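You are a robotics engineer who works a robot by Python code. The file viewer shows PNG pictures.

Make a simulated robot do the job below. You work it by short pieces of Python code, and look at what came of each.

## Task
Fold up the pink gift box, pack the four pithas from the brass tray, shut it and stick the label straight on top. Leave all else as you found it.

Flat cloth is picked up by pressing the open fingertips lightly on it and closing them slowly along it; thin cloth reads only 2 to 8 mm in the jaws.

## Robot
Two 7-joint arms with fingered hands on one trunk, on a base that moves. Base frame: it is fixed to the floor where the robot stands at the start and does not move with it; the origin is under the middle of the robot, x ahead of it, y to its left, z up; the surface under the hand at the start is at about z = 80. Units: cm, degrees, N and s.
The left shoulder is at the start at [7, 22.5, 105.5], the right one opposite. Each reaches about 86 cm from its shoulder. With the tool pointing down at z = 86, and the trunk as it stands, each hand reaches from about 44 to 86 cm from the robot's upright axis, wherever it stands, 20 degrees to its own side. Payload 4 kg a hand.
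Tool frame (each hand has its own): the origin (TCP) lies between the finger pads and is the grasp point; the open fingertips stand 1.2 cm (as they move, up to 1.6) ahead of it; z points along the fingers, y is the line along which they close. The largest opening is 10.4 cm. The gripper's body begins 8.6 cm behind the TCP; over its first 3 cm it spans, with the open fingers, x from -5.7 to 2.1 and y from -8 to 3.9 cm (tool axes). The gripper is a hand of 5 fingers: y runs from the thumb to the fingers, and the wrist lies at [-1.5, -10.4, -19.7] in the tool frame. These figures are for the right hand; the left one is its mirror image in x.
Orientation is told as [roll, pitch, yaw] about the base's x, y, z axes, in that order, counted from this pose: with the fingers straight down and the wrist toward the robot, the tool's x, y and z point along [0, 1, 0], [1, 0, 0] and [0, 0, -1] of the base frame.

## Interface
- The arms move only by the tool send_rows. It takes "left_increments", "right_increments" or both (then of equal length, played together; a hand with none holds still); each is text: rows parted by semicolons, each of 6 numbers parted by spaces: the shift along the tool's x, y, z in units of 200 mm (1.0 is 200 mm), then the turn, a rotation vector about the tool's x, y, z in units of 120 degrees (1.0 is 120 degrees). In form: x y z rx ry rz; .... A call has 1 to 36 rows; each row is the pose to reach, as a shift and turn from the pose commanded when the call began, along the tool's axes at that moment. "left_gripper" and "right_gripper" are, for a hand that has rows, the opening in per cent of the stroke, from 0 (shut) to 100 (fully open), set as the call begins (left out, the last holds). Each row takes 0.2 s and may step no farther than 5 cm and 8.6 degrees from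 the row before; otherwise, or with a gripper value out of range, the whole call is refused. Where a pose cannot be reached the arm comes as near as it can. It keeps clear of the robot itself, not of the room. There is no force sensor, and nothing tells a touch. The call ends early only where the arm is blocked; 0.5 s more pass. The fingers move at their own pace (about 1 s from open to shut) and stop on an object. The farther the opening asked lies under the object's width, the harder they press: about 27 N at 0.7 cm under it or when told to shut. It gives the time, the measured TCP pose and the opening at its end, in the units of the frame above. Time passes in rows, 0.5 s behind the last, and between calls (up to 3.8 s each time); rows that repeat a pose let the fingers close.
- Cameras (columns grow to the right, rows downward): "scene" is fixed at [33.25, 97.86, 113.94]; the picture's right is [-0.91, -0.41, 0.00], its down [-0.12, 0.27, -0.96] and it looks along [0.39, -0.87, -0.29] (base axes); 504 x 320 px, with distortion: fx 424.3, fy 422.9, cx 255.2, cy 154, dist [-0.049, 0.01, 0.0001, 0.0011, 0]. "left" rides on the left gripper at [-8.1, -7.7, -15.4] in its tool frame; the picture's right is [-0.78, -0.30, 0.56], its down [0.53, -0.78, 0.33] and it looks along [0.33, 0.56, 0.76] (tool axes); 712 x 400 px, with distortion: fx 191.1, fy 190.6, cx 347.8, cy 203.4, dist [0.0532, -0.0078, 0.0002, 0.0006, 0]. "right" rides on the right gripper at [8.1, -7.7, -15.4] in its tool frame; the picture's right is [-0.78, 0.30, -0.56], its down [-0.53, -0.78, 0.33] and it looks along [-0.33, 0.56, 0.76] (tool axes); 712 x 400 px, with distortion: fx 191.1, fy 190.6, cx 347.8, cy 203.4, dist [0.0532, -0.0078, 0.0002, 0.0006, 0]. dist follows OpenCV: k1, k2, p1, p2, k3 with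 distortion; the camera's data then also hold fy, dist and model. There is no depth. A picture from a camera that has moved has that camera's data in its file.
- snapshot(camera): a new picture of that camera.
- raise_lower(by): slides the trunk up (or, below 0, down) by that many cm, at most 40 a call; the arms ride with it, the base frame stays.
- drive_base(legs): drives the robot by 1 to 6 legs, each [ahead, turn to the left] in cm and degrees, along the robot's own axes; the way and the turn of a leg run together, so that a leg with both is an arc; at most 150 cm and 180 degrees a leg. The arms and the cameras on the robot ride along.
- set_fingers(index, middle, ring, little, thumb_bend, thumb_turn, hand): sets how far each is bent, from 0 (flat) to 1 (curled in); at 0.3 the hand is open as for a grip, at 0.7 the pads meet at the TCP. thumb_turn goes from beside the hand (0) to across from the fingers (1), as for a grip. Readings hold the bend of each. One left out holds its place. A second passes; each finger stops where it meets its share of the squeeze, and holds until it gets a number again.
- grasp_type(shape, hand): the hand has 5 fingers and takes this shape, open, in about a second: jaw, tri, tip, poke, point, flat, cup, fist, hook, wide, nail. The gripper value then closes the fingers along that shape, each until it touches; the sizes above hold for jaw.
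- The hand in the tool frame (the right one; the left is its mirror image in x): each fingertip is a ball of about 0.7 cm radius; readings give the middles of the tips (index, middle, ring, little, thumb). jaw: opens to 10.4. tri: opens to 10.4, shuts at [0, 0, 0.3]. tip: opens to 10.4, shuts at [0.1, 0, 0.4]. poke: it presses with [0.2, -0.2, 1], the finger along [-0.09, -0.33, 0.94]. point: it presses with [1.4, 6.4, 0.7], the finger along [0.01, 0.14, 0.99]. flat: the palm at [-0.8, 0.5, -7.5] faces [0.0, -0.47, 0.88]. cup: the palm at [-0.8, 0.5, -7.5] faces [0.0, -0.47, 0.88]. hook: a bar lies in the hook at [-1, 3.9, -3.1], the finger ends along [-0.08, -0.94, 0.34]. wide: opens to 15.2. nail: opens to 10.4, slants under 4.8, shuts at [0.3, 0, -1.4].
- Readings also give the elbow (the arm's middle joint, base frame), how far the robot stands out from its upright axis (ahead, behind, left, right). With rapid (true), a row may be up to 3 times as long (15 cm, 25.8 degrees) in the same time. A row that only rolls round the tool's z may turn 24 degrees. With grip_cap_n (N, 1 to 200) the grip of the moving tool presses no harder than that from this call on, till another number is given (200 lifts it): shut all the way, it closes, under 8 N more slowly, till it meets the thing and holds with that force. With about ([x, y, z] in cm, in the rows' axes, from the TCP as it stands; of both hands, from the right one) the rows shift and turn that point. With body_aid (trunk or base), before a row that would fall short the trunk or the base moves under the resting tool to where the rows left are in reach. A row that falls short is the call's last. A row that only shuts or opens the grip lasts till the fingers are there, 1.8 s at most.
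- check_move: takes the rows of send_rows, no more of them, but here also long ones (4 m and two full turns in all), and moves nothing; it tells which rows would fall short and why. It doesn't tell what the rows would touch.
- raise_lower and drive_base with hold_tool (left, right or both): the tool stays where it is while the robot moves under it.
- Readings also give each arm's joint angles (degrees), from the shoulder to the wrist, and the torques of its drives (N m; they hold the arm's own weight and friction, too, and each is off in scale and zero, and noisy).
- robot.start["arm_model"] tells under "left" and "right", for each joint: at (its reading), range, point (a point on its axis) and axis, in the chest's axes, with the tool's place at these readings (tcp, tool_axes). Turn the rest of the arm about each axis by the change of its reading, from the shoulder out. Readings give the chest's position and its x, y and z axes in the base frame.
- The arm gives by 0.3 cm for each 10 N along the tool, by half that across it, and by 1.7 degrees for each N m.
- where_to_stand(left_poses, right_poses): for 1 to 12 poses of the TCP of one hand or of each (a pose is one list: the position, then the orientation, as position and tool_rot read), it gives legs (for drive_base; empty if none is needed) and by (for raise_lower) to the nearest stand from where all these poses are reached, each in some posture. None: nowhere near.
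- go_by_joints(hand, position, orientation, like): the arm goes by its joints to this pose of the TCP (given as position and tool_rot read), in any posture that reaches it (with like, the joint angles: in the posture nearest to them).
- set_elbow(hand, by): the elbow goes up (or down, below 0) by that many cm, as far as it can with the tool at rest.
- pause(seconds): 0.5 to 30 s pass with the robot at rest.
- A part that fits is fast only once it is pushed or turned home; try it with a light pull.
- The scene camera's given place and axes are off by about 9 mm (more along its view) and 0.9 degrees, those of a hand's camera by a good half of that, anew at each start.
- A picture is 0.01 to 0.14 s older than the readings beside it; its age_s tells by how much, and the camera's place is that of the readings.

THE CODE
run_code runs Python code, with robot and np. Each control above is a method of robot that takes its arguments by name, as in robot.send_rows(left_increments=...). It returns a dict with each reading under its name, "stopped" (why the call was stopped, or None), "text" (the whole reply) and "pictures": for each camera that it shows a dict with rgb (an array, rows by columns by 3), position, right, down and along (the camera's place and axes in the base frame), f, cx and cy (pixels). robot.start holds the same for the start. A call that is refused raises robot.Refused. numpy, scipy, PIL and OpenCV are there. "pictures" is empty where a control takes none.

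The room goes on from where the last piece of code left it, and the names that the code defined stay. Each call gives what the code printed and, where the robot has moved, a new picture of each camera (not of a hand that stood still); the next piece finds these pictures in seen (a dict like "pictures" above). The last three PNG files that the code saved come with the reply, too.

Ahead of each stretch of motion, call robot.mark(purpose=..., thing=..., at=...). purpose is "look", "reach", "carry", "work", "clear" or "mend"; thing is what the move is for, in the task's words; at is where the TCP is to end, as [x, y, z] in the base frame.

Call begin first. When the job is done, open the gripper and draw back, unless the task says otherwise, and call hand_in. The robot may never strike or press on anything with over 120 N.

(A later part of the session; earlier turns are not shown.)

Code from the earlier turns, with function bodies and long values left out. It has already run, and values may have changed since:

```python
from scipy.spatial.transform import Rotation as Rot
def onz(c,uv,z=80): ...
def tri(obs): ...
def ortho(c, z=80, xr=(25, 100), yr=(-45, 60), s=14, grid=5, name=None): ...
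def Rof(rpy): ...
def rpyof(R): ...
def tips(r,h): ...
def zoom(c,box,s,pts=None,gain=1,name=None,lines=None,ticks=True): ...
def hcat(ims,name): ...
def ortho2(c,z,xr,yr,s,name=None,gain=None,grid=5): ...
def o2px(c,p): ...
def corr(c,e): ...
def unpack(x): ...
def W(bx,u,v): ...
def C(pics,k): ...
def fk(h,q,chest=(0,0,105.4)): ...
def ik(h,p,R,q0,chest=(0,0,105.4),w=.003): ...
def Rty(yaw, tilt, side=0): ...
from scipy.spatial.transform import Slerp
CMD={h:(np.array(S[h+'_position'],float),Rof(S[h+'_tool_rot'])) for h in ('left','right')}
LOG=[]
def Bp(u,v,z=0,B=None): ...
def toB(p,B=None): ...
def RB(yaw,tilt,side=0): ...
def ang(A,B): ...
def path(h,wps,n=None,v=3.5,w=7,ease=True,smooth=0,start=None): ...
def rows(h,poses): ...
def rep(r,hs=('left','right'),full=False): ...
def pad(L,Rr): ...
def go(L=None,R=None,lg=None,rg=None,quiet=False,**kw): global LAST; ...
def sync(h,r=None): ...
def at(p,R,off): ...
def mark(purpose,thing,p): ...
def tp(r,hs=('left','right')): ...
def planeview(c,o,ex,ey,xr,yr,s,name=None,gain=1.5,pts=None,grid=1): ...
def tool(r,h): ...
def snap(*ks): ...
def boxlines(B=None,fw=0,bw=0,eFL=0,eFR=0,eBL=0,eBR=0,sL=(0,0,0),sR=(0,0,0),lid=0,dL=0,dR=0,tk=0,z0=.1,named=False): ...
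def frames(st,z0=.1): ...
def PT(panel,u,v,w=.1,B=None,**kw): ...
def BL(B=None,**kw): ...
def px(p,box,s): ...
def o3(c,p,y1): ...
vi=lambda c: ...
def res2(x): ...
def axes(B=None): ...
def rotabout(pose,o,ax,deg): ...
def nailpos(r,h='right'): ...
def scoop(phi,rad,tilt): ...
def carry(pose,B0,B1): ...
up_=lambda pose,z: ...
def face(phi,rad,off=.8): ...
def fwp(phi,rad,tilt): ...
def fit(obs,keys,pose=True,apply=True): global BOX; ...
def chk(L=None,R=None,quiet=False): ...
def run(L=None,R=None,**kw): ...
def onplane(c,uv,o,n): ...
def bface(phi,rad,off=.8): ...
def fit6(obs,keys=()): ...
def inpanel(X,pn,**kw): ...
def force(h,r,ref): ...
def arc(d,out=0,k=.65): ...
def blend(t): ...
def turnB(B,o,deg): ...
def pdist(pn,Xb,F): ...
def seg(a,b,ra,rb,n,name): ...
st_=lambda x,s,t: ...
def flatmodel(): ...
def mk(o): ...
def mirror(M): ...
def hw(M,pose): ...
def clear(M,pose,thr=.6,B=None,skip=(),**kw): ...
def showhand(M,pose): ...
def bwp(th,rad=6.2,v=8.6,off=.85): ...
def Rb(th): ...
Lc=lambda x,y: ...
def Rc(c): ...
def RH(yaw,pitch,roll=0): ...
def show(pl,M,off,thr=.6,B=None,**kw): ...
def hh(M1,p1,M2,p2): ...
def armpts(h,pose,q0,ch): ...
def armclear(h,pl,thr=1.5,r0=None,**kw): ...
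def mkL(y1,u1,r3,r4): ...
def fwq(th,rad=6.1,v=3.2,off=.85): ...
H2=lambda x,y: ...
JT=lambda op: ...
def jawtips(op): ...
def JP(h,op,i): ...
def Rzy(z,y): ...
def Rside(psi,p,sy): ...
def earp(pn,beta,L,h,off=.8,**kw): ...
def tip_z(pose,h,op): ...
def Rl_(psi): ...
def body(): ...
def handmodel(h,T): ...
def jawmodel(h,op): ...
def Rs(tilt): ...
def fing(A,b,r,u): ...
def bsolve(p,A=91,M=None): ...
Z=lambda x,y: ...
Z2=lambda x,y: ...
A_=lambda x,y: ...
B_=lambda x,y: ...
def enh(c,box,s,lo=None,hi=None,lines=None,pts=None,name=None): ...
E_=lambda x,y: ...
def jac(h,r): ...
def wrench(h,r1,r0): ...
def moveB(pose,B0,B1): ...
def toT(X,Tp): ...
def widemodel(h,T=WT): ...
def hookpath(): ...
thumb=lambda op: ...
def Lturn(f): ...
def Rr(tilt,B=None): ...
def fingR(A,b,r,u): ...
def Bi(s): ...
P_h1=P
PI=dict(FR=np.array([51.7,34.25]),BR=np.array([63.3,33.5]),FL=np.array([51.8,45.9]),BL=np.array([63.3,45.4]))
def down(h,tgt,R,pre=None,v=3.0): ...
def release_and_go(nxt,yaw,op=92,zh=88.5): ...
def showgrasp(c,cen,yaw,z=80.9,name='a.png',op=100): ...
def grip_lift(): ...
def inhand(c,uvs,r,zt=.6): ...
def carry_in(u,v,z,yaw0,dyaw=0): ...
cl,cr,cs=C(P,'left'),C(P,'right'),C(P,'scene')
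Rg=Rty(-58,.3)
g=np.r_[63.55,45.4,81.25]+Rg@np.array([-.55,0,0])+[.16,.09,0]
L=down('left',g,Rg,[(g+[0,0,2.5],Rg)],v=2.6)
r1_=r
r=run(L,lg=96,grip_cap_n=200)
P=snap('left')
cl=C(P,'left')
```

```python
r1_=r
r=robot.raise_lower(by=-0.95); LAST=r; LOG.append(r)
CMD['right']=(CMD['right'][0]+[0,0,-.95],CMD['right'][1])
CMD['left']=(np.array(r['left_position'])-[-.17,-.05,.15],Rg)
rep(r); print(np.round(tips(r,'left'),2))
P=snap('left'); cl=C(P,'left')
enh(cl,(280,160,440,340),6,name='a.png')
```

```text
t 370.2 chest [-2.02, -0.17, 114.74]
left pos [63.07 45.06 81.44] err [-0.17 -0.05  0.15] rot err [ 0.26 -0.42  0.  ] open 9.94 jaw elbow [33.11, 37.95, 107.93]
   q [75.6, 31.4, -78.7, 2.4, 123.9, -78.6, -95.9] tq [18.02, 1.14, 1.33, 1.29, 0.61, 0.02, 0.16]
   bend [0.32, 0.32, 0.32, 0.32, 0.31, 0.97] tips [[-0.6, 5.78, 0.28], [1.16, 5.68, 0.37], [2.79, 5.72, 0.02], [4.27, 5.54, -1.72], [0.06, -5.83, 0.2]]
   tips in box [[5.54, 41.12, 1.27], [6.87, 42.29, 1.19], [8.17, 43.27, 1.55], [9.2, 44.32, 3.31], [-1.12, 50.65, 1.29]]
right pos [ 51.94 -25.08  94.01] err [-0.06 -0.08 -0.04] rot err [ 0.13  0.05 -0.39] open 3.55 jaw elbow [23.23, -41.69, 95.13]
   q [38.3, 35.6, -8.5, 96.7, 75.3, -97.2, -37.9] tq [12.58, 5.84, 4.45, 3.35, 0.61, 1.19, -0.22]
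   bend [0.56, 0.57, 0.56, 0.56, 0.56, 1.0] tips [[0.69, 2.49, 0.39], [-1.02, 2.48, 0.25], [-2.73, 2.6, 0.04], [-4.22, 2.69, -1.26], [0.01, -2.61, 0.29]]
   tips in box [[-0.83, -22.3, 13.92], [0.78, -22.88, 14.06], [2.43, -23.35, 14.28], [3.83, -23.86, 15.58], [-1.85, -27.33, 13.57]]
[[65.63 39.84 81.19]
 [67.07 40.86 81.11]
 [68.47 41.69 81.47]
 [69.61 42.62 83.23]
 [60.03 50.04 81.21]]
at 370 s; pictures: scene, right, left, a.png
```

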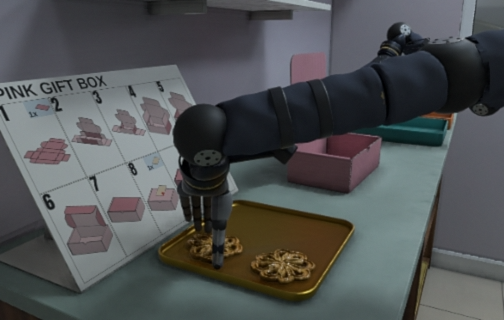

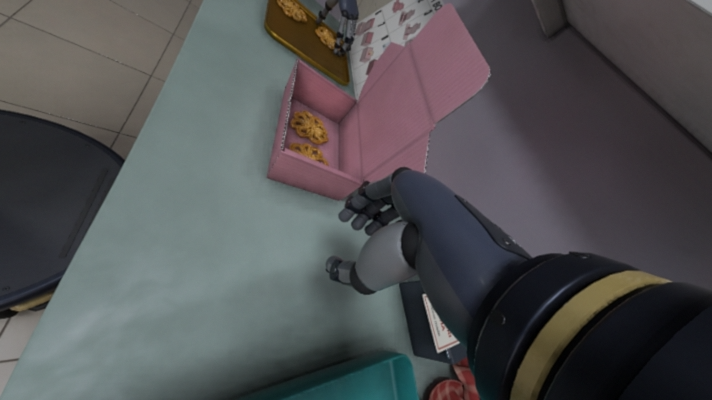

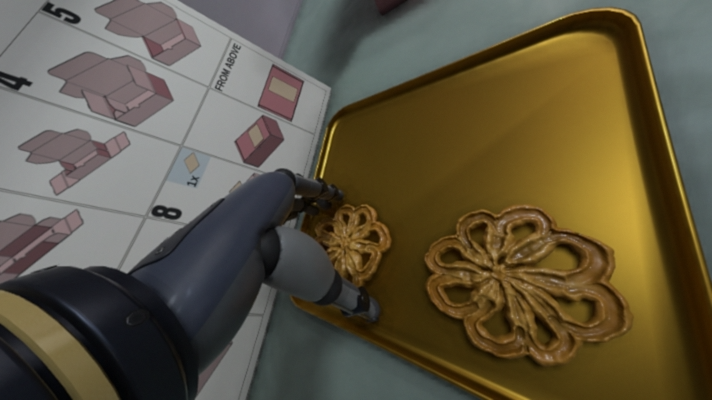

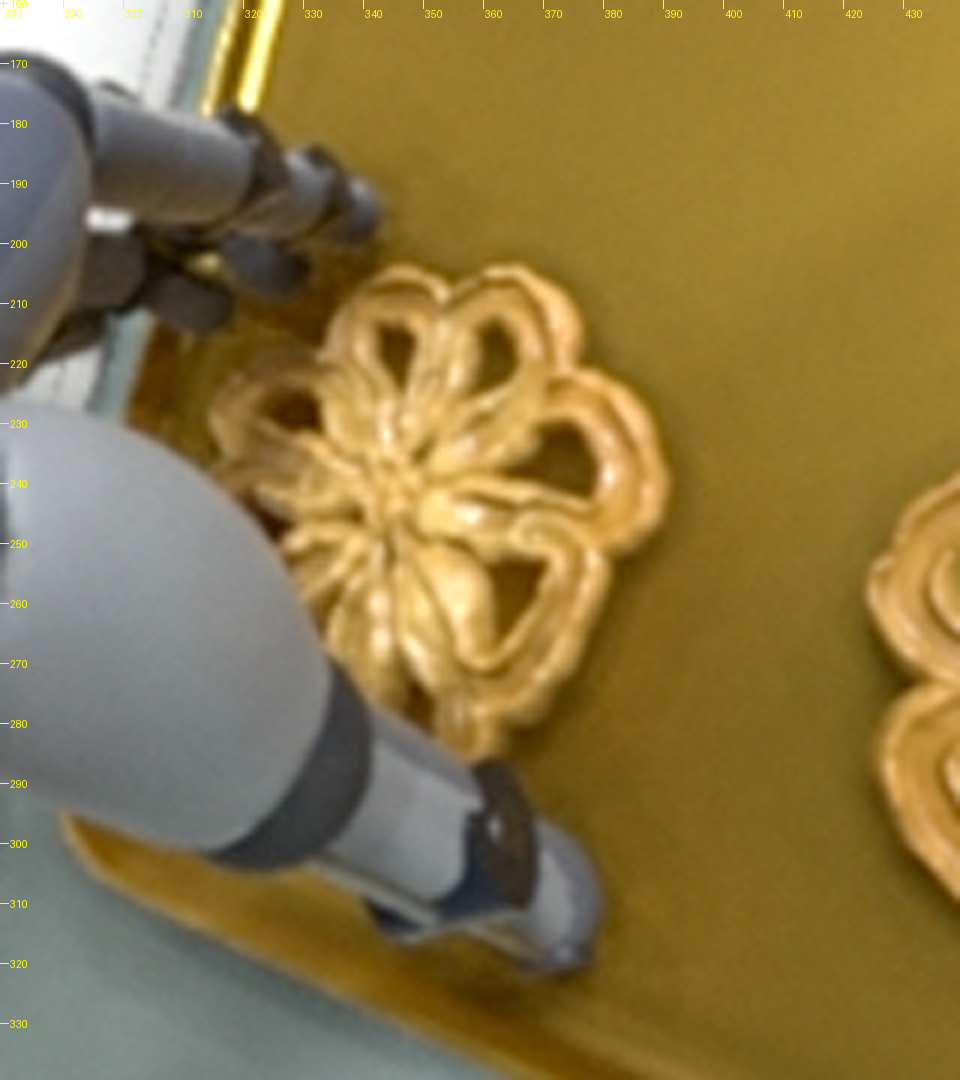

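```python
r=grip_lift()
```

```text
t 373.3 chest [-1.98, -0.17, 114.71]
left pos [63.   45.02 82.85] err [-0.24 -0.09  0.26] rot err [ 0.16 -0.25  0.1 ] open 7.92 jaw elbow [30.47, 42.32, 108.07]
   q [74.3, 39.9, -75.3, 20.4, 119.5, -75.0, -86.8] tq [17.9, 1.75, 3.37, 1.13, 0.74, -0.03, 0.13]
   bend [0.35, 0.43, 0.42, 0.42, 0.42, 0.99] tips [[-0.63, 4.97, 0.63], [1.08, 4.15, 0.3], [2.85, 4.48, 0.01], [4.3, 4.44, -1.32], [-0.02, -4.38, 0.25]]
   tips in box [[4.96, 41.7, 2.32], [5.79, 43.4, 2.66], [7.38, 44.24, 2.96], [8.49, 45.17, 4.3], [-0.36, 49.41, 2.66]]
at 373 s; pictures: scene, left, a.png, b.png
```

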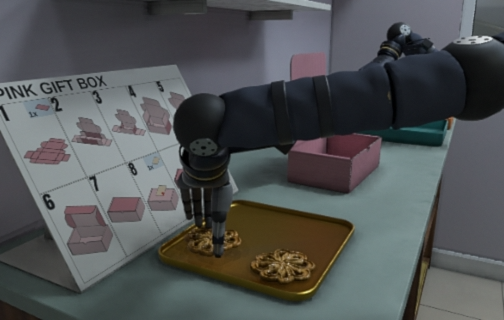

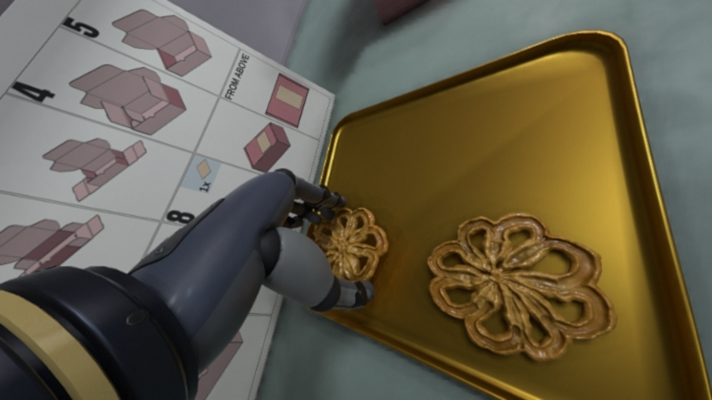

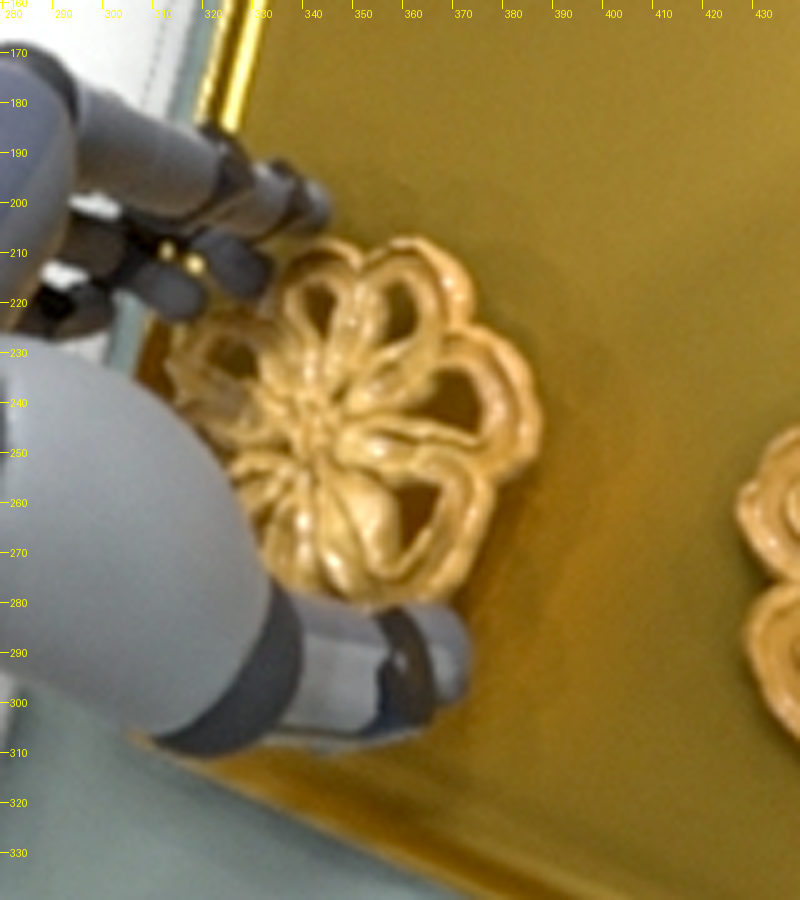

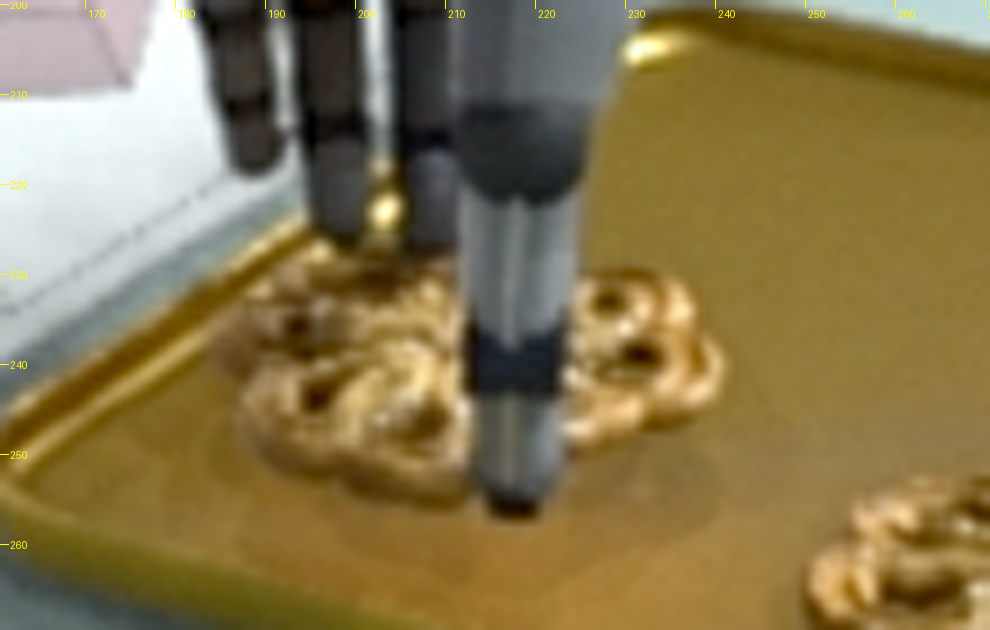

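```python
P=snap(); cl,cr,cs=C(P,'left'),C(P,'right'),C(P,'scene')
cs0=C(P_h1,'scene')
T=[np.r_[t,.7] for t in tips(r,'left')]
hcat([enh(cs0,(175,205,255,275),10),enh(cs,(175,205,255,275),10,pts=T)],'a.png')
enh(cl,(295,180,405,310),8,pts=T,name='b.png')
enh(cr,(300,10,370,70),14,pts=T,name='c.png')
print(np.round(tips(r,'left'),2))
```

```text
[[65.11 40.47 82.24]
 [66.12 42.08 82.58]
 [67.79 42.74 82.88]
 [68.99 43.55 84.22]
 [60.66 48.72 82.58]]
at 373 s; pictures: a.png, b.png, c.png
```

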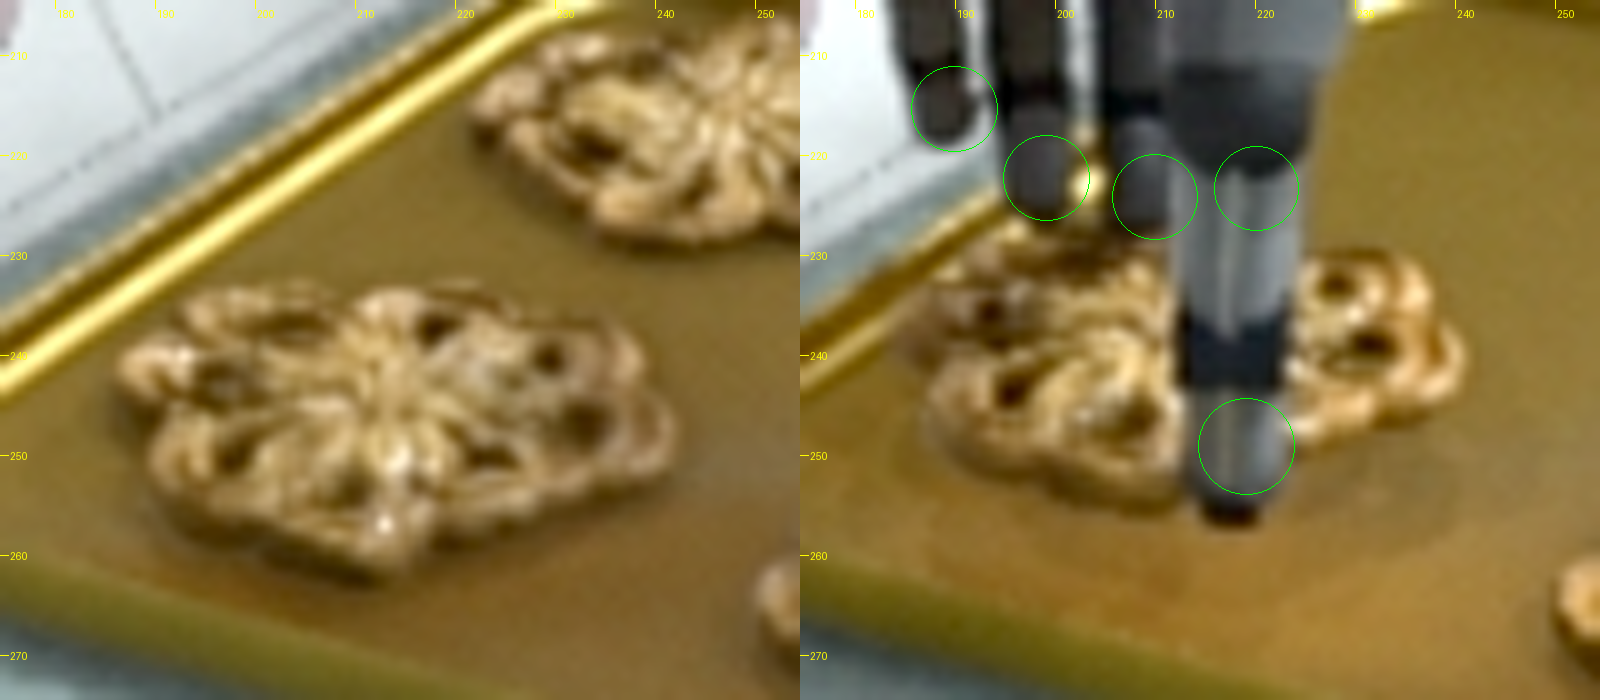

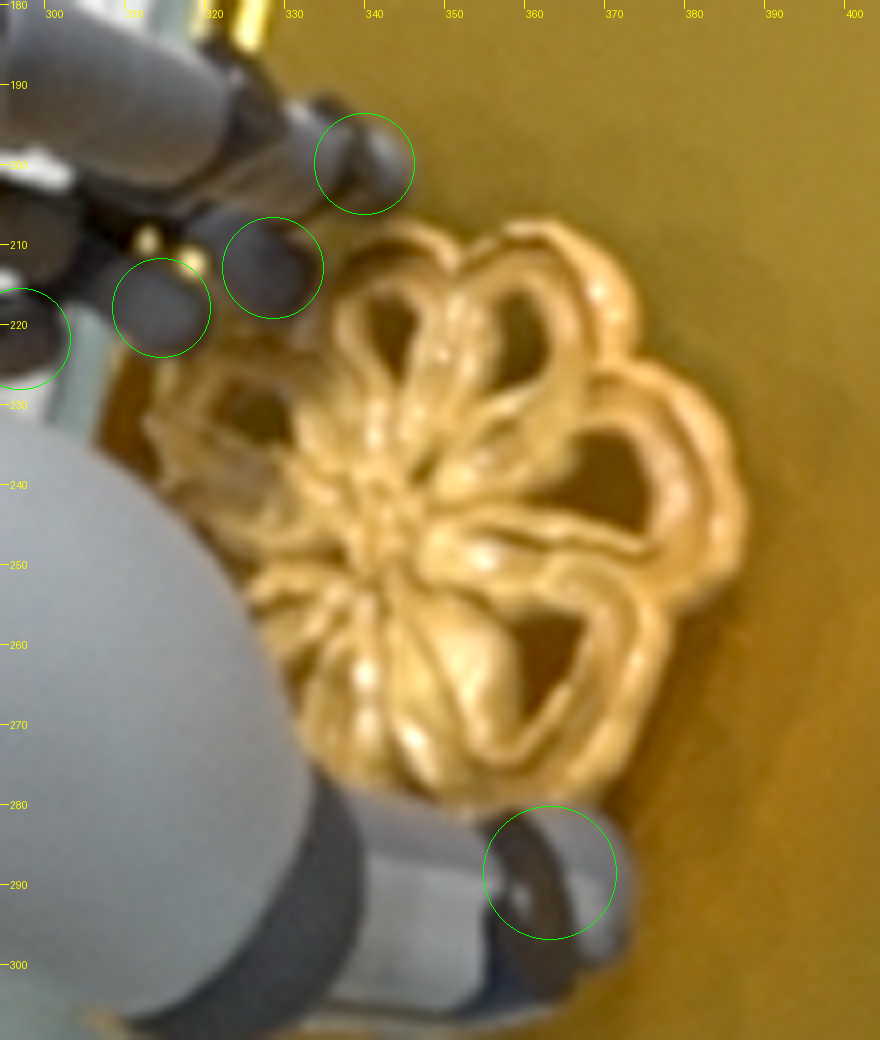

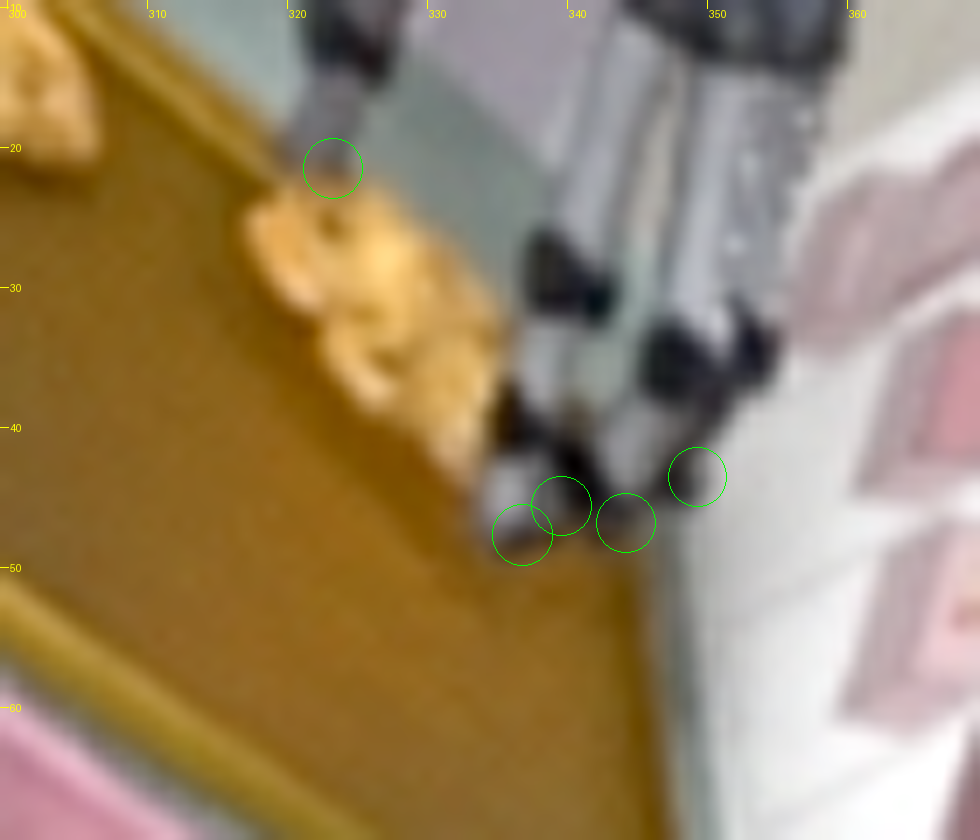

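```python
print(inhand(cl,[(342,243),(388,244),(373,217),(345,207),(313,231),(372,277)],r,.75))
def carry_in2(u,v,z,wps,dyaw=0,vv=3.4):
    p,R=CMD['left'];Rp=RB(dyaw,.3)
    tg=Bp(u,v,0)+[.14,.12,0]; tg[2]=z
    top=tg.copy();top[2]=90.5; top2=tg.copy(); top2[2]=88.3
    L=path('left',wps+[(top+[-.3,2.5,1.2],Rp),(top,Rp),(top2,Rp)],v=vv,w=7,smooth=.35,ease=False)
    L=[((p+L[0][0])/2,Slerp([0,1],Rot.from_matrix([R,L[0][1]]))(.5).as_matrix())]+L
    L+=path('left',[(tg+[0,0,1.0],Rp)],v=2.4,ease=False,start=L[-1])+[(tg+[0,0,.35],Rp),(tg,Rp)]
    M=jawmodel('left',85)
    for a in L: print(np.round(toB(a[0]),1),{k:x for k,x in clear(M,a,.7).items() if 'table' not in k and 'base' not in k})
    return L
p,R=CMD['left']
L=carry_in2(-.2,-5.6,82.4,[(p+[-2,-2,4],Rty(-52,.3)),(Bp(-1.5,20,11.8),Rty(-20,.3))])
print(chk(L))
```

```text
[[ 0.88  0.41  0.75]
 [-3.46 -1.93  0.75]
 [-3.25  1.06  0.75]
 [-0.84  3.89  0.75]
 [ 4.06  3.64  0.75]
 [-0.92 -3.77  0.75]]
[ 2.  45.3  4.1] {}
[ 1.4 44.6  5.4] {}
[ 0.7 42.1  7.1] {}
[ 0.3 38.8  7.8] {}
[ 0.  35.5  8.5] {}
[-0.3 32.2  9.2] {}
[-0.6 28.9  9.9] {}
[-1.  25.6 10.6] {}
[-1.3 22.3 11.3] {}
[-1.5 19.  11.8] {}
[-1.3 15.6 11.8] {}
[-1.2 12.3 11.8] {}
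[-1.1  8.9 11.8] {}
[-1.   5.5 11.8] {}
[-0.8  2.1 11.8] {}
[-0.7 -1.2 11.8] {}
[-0.3 -4.4 11.1] {}
[-0.1 -5.5  8.4] {}
[-0.1 -5.5  6.7] {}
[-0.1 -5.5  5.1] {'idx2-lid+': 0.7, 'ring-lid+': 0.7, 'ring2-lid+': 0.6, 'mid2-lid+': 0.7}
[-0.1 -5.5  3.5] {'idx-bw+': 0.7, 'ring-bw+': 0.6, 'mid-bw+': 0.7, 'ring2-bw+': 0.6, 'idx2-bw+': 0.6, 'mid2-bw+': 0.6, 'idx-lid+': 0.7, 'ring-lid+': 0.6, 'mid-lid+': 0.7, 'ring2-lid+': 0.6, 'idx2-lid+': 0.6, 'mid2-lid+': 0.6}
[-0.1 -5.5  2.8] {'idx-bw+': 0.7, 'ring-bw+': 0.6, 'mid-bw+': 0.7, 'ring2-bw+': 0.6, 'idx2-bw+': 0.6, 'mid2-bw+': 0.6, 'ring2-lid+': 0.7}
[-0.1 -5.5  2.5] {'idx-bw+': 0.7, 'ring-bw+': 0.6, 'mid-bw+': 0.7, 'ring2-bw+': 0.6, 'idx2-bw+': 0.6, 'mid2-bw+': 0.6}
23 rows: every row is in reach
True
at 373 s; pictures: scene
```

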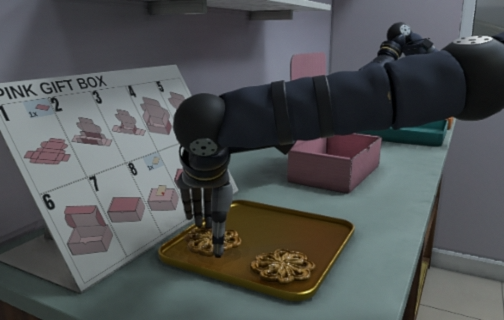

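```python
import io,contextlib
with contextlib.redirect_stdout(io.StringIO()):
    L=carry_in2(-.4,-5.9,82.5,[(p+[-2,-2,4],Rty(-52,.3)),(Bp(-1.5,20,11.8),Rty(-20,.3))])
mark('carry','pitha',L[-1][0])
r=run(L)
P=snap('left','right'); cl,cr=C(P,'left'),C(P,'right')
enh(cl,(280,150,460,330),6,name='a.png')
enh(cr,(265,95,365,185),10,name='b.png')
```

```text
t 378.0 chest [-2.0, -0.2, 114.77]
left pos [54.74 -6.1  82.58] err [-0.    0.04  0.08] rot err [ 0.19 -0.12 -0.25] open 8.12 jaw elbow [37.18, 26.24, 107.7]
   q [78.0, 9.9, -96.8, 88.2, 40.7, -72.9, 82.3] tq [17.43, -1.22, 7.19, 1.88, -0.79, 0.13, 0.24]
   bend [0.35, 0.43, 0.42, 0.42, 0.41, 0.99] tips [[-0.63, 4.97, 0.63], [0.96, 4.21, 0.4], [2.78, 4.43, 0.05], [4.3, 4.44, -1.32], [-0.02, -4.38, 0.25]]
   tips in box [[4.69, -6.38, 2.06], [3.94, -4.79, 2.29], [4.16, -2.97, 2.65], [4.17, -1.45, 4.03], [-4.66, -5.73, 2.38]]
at 378 s; pictures: scene, left, a.png, b.png
```

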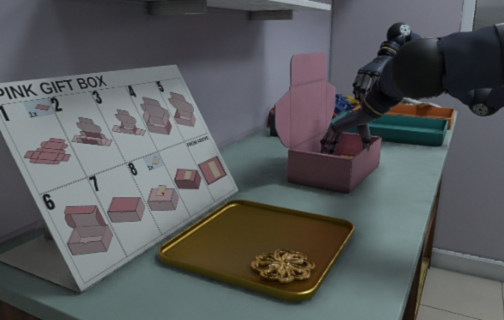

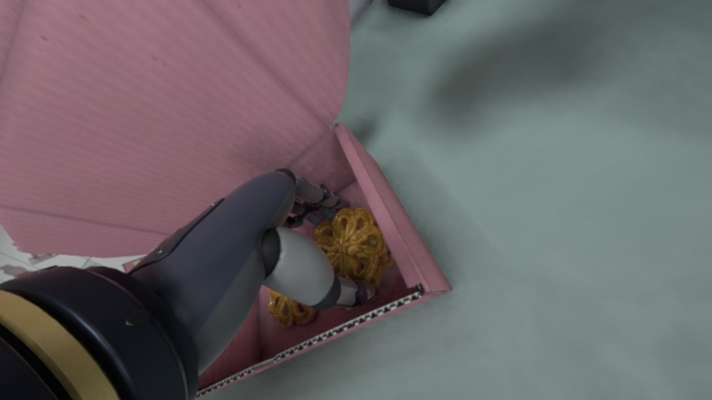

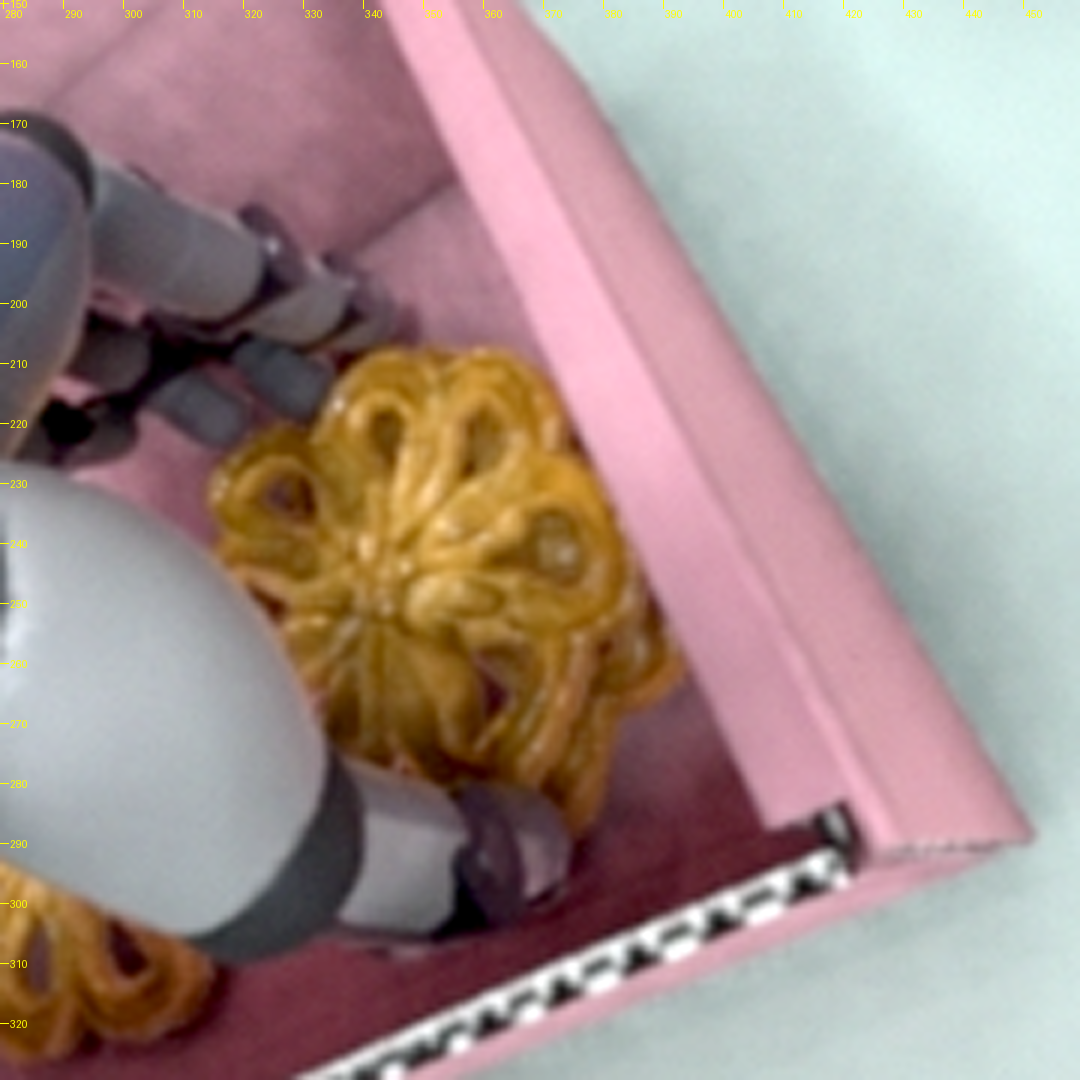

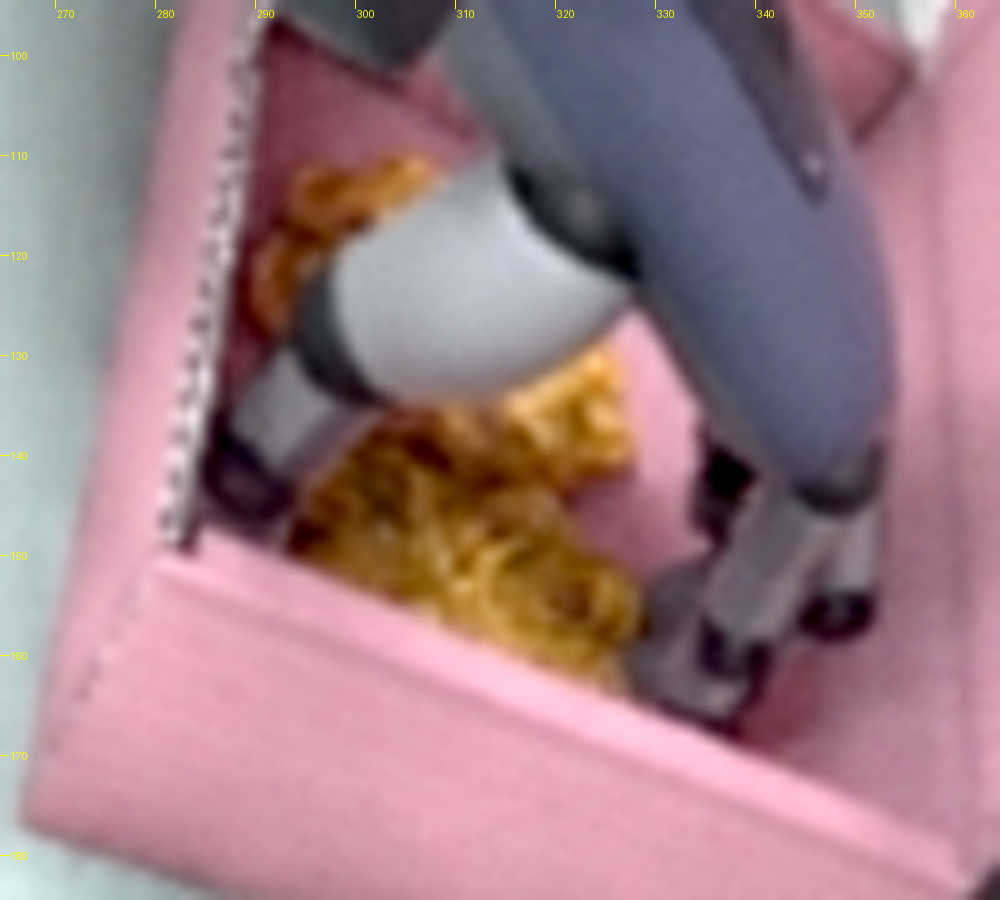

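```python
q=[x for x in LOG if abs(x['time_s']-368.0)<.2][-1]
cl_=C(q['pictures'],'left')
showgrasp(cl_,PI['FL'],-35,op=96)
```

```text
Traceback (most recent call last):
  File "code228", line 3, in <module>
    cl_=C(q['pictures'],'left')
  File "code5", line 41, in C
    def C(pics,k): return corr(pics[k],E[k])
                               ~~~~^^^
KeyError: 'left'
at 378 s; pictures: none, as the robot has not moved
```

```python
with contextlib.redirect_stdout(io.StringIO()):
    L=release_and_go(PI['FL'],-38,op=90)
p,R=CMD['left']
L[0]=(p+[0,0,-.12],R);L[1]=(p+[0,0,-.1],R)
M=jawmodel('left',90)
print([{k:x for k,x in clear(M,a,.4).items()} for a in L])
mark('reach','pitha',np.r_[PI['FL'],81.3])
r=run(L,lg=90,grip_cap_n=200)
P=snap(); cl,cr,cs=C(P,'left'),C(P,'right'),C(P,'scene')
showgrasp(cl,PI['FL'],-40)
zoom(cr,(240,40,400,215),6,name='b.png',lines=BL())
```

```text
[{}, {}, {}, {}, {}, {}, {}, {}, {}, {}, {}, {}, {}, {}, {}, {}, {}, {}, {}, {}, {}]
t 382.8 chest [-2.1, 0.02, 114.77]
left pos [51.69 45.83 88.51] err [-0.11 -0.07  0.01] rot err [ 0.16 -0.12  0.2 ] open 9.44 jaw elbow [13.39, 54.39, 113.12]
   q [79.9, 78.2, -89.1, 83.6, 113.7, -50.6, -43.1] tq [10.14, 1.47, 7.91, 0.84, 0.29, 0.6, 0.24]
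   bend [0.34, 0.34, 0.34, 0.34, 0.33, 0.98] tips [[-0.58, 5.45, 0.51], [1.19, 5.37, 0.37], [2.79, 5.39, -0.04], [4.24, 5.24, -1.72], [0.06, -5.49, 0.3]]
   tips in box [[-4.62, 42.21, 8.11], [-3.76, 43.76, 8.25], [-2.91, 45.12, 8.67], [-2.29, 46.43, 10.35], [-13.61, 48.48, 8.26]]
at 383 s; pictures: scene, left, a.png, b.png
```

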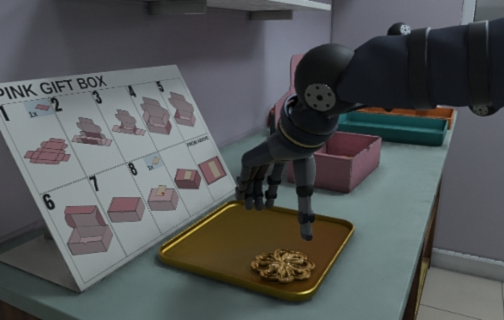

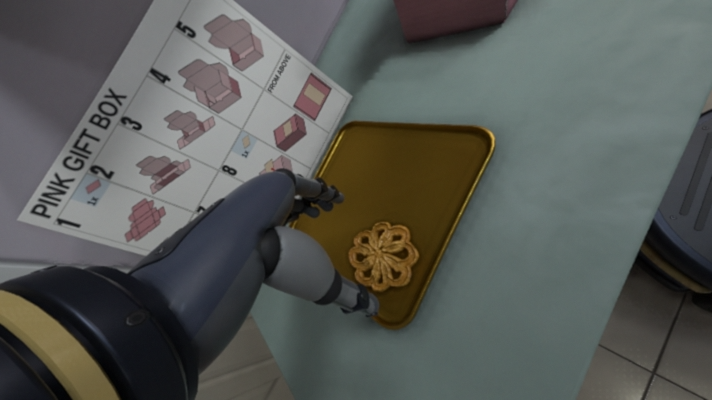

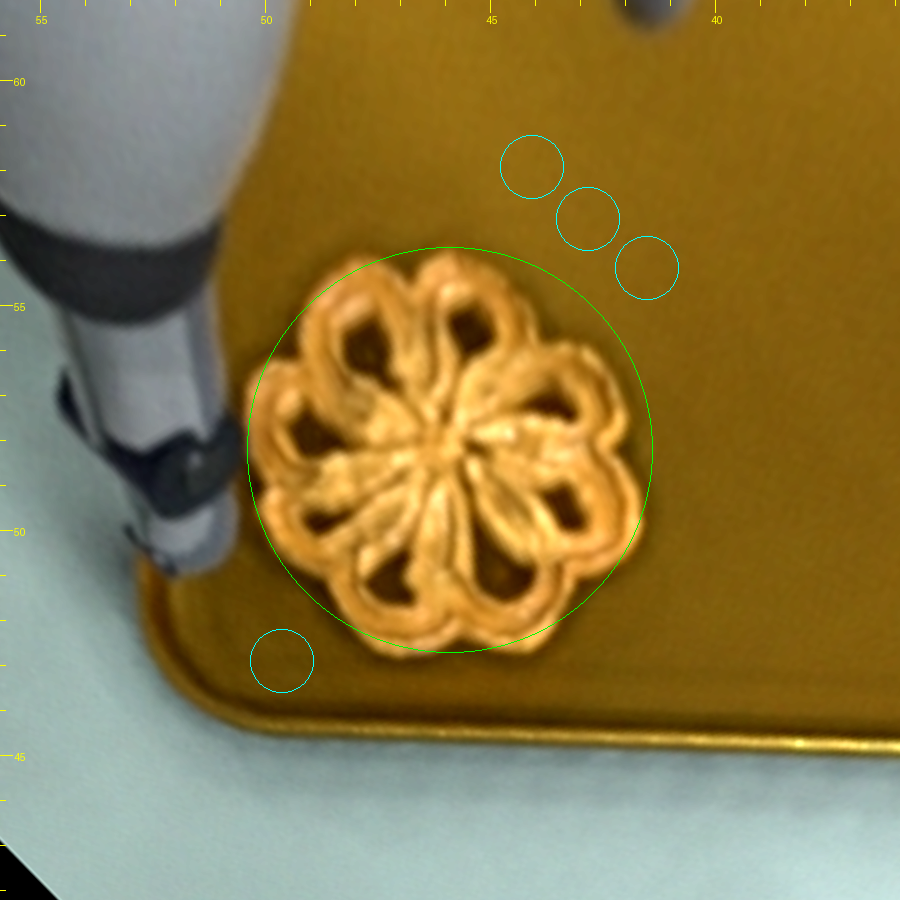

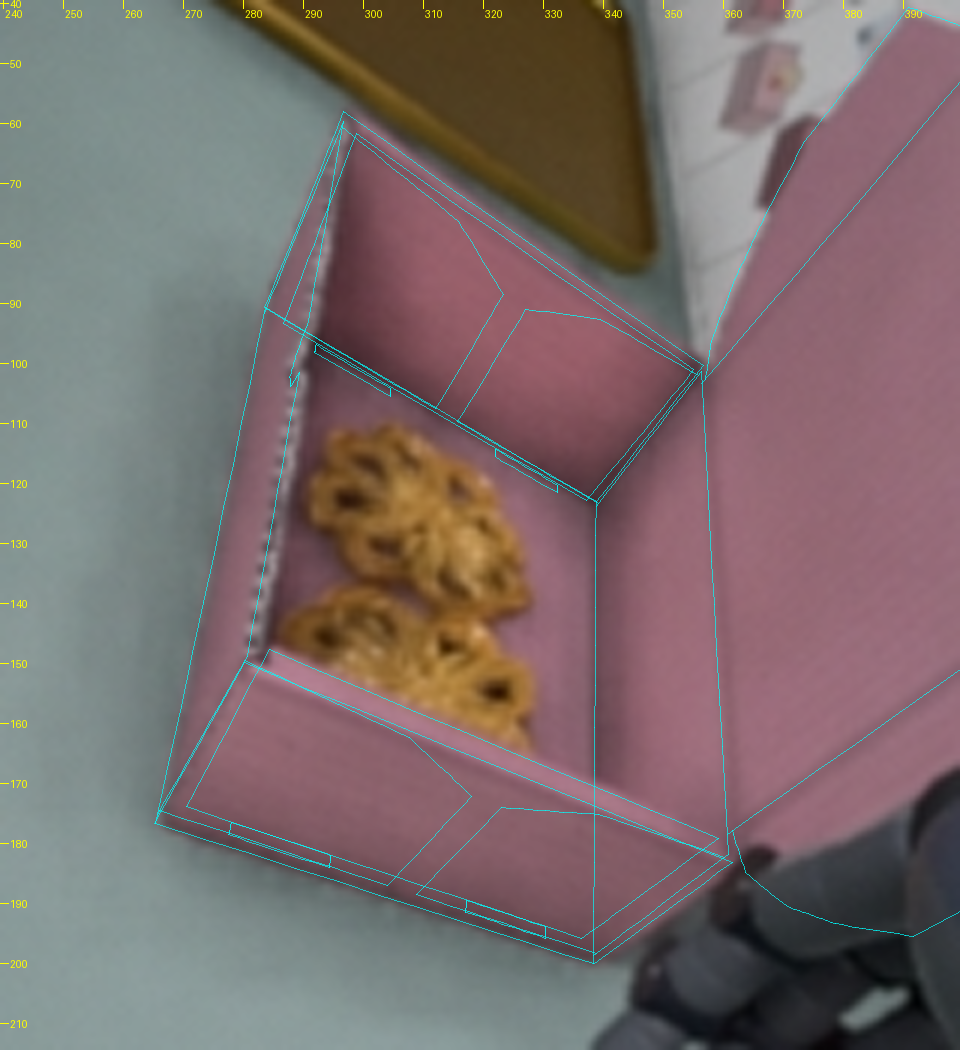

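```python
Rg=Rty(-42,.3)
g=np.r_[51.6,45.95,81.32]+Rg@np.array([-.2,0,0])+[.1,.07,0]
L=down('left',g,Rg,[(g+[0,0,2.5],Rg)],v=2.6)
r1_=r
r=run(L,lg=95,grip_cap_n=200)
print(np.round(tips(r,'left'),2), np.round(wrench('left',r,r1_),1))
P=snap('left'); cl=C(P,'left')
enh(cl,(280,160,440,340),6,name='a.png')
```

```text
t 384.3 chest [-2.08, 0.02, 114.78]
left pos [51.31 45.94 81.64] err [-0.26  0.07  0.32] rot err [ 0.07 -0.07  0.1 ] open 9.52 jaw elbow [14.88, 53.48, 111.38]
   q [70.5, 74.6, -89.1, 78.0, 120.6, -45.2, -56.0] tq [10.28, 3.67, 7.34, 0.41, 0.42, 0.47, 0.16]
   bend [0.32, 0.32, 0.32, 0.32, 0.34, 0.98] tips [[-0.63, 5.59, 0.42], [1.04, 5.73, 0.46], [2.8, 5.71, 0.03], [4.22, 5.52, -1.81], [0.09, -5.79, 0.21]]
   tips in box [[-5.17, 41.86, 1.33], [-4.09, 43.13, 1.29], [-3.08, 44.57, 1.72], [-2.42, 45.84, 3.57], [-14.0, 49.08, 1.48]]
[[55.05 41.74 81.25]
 [56.27 42.89 81.21]
 [57.43 44.21 81.64]
 [58.23 45.4  83.49]
 [47.06 49.87 81.4 ]] [-4.8  1.7  1.6 -0.2 -0.7  0.2]
at 384 s; pictures: scene, left, a.png
```

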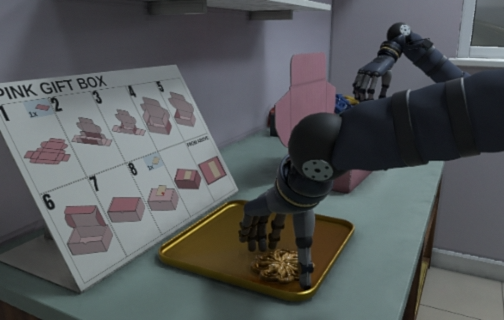

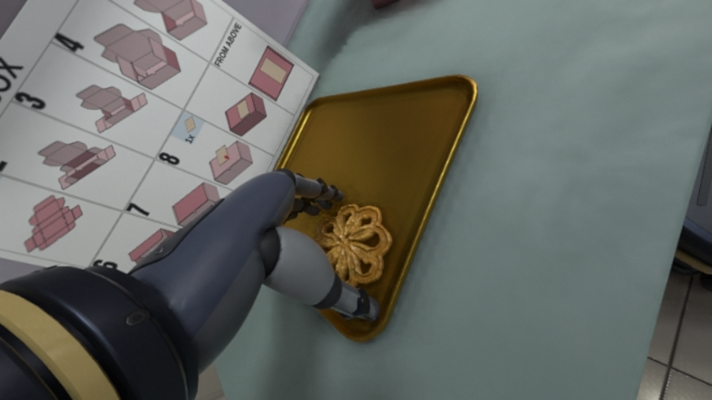

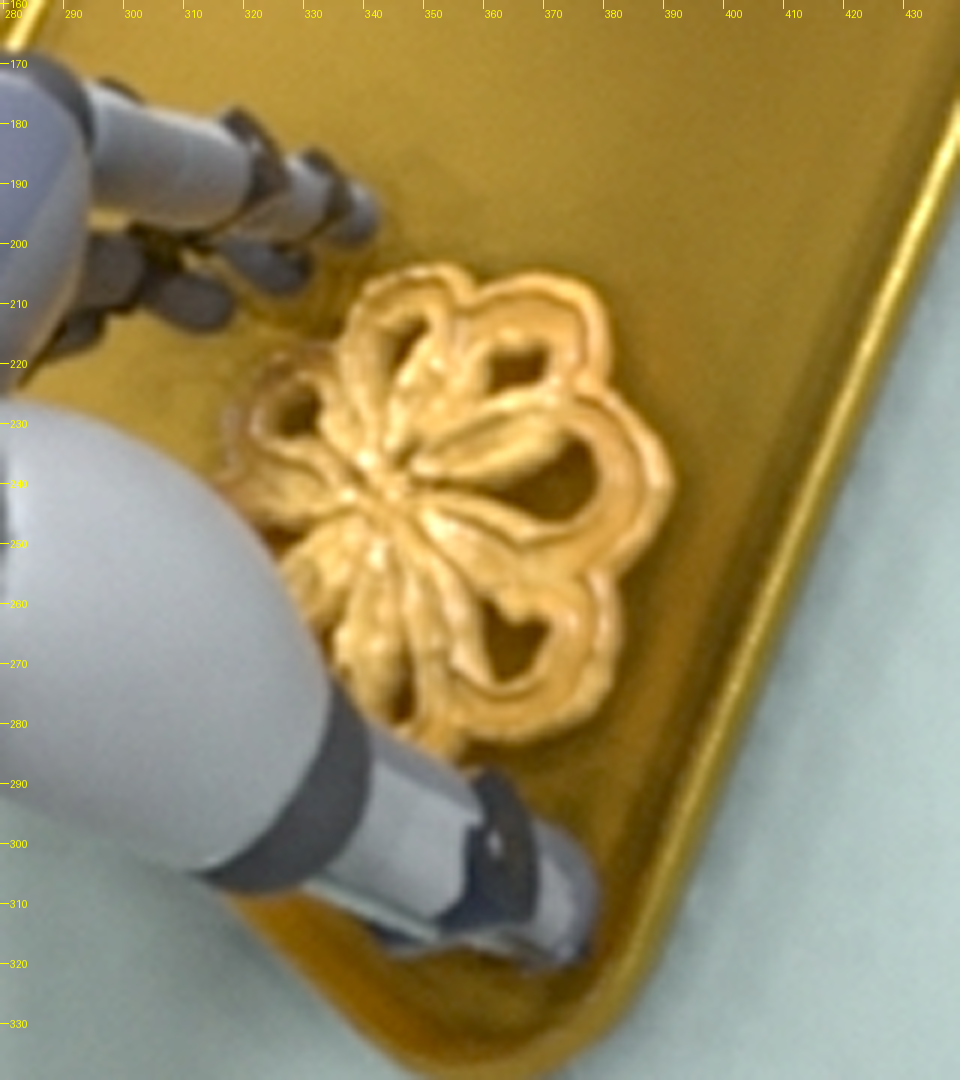

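```python
p,R=CMD['left']; p=p+[0,0,-.2]+R[:,1]*.15
r=go([(p,R)]*9+[(p+[0,0,z],R) for z in (.35,.8,1.4)],lg=0,grip_cap_n=4)
P=snap('left','scene'); cl,cs=C(P,'left'),C(P,'scene')
enh(cl,(280,160,440,340),5,name='a.png')
hcat([enh(cs0,(240,225,325,295),10),enh(cs,(240,225,325,295),10)],'b.png')
```

```text
t 387.0 chest [-2.07, 0.02, 114.77]
left pos [51.47 45.85 82.64] err [-0.21  0.08  0.12] rot err [ 0.07 -0.07  0.1 ] open 6.41 jaw elbow [15.03, 53.84, 111.47]
   q [71.5, 75.0, -88.5, 78.7, 119.4, -46.4, -54.4] tq [11.32, 3.98, 7.39, 0.81, 0.32, 0.47, 0.24]
   bend [0.46, 0.45, 0.45, 0.5, 0.45, 0.99] tips [[-0.62, 3.85, 0.41], [1.11, 3.91, 0.42], [2.9, 3.98, 0.05], [4.18, 3.46, -1.2], [0.07, -4.34, 0.32]]
   tips in box [[-6.41, 42.81, 2.33], [-5.36, 44.18, 2.32], [-4.26, 45.59, 2.7], [-3.94, 46.94, 3.95], [-12.67, 48.14, 2.38]]
at 387 s; pictures: scene, left, a.png, b.png
```

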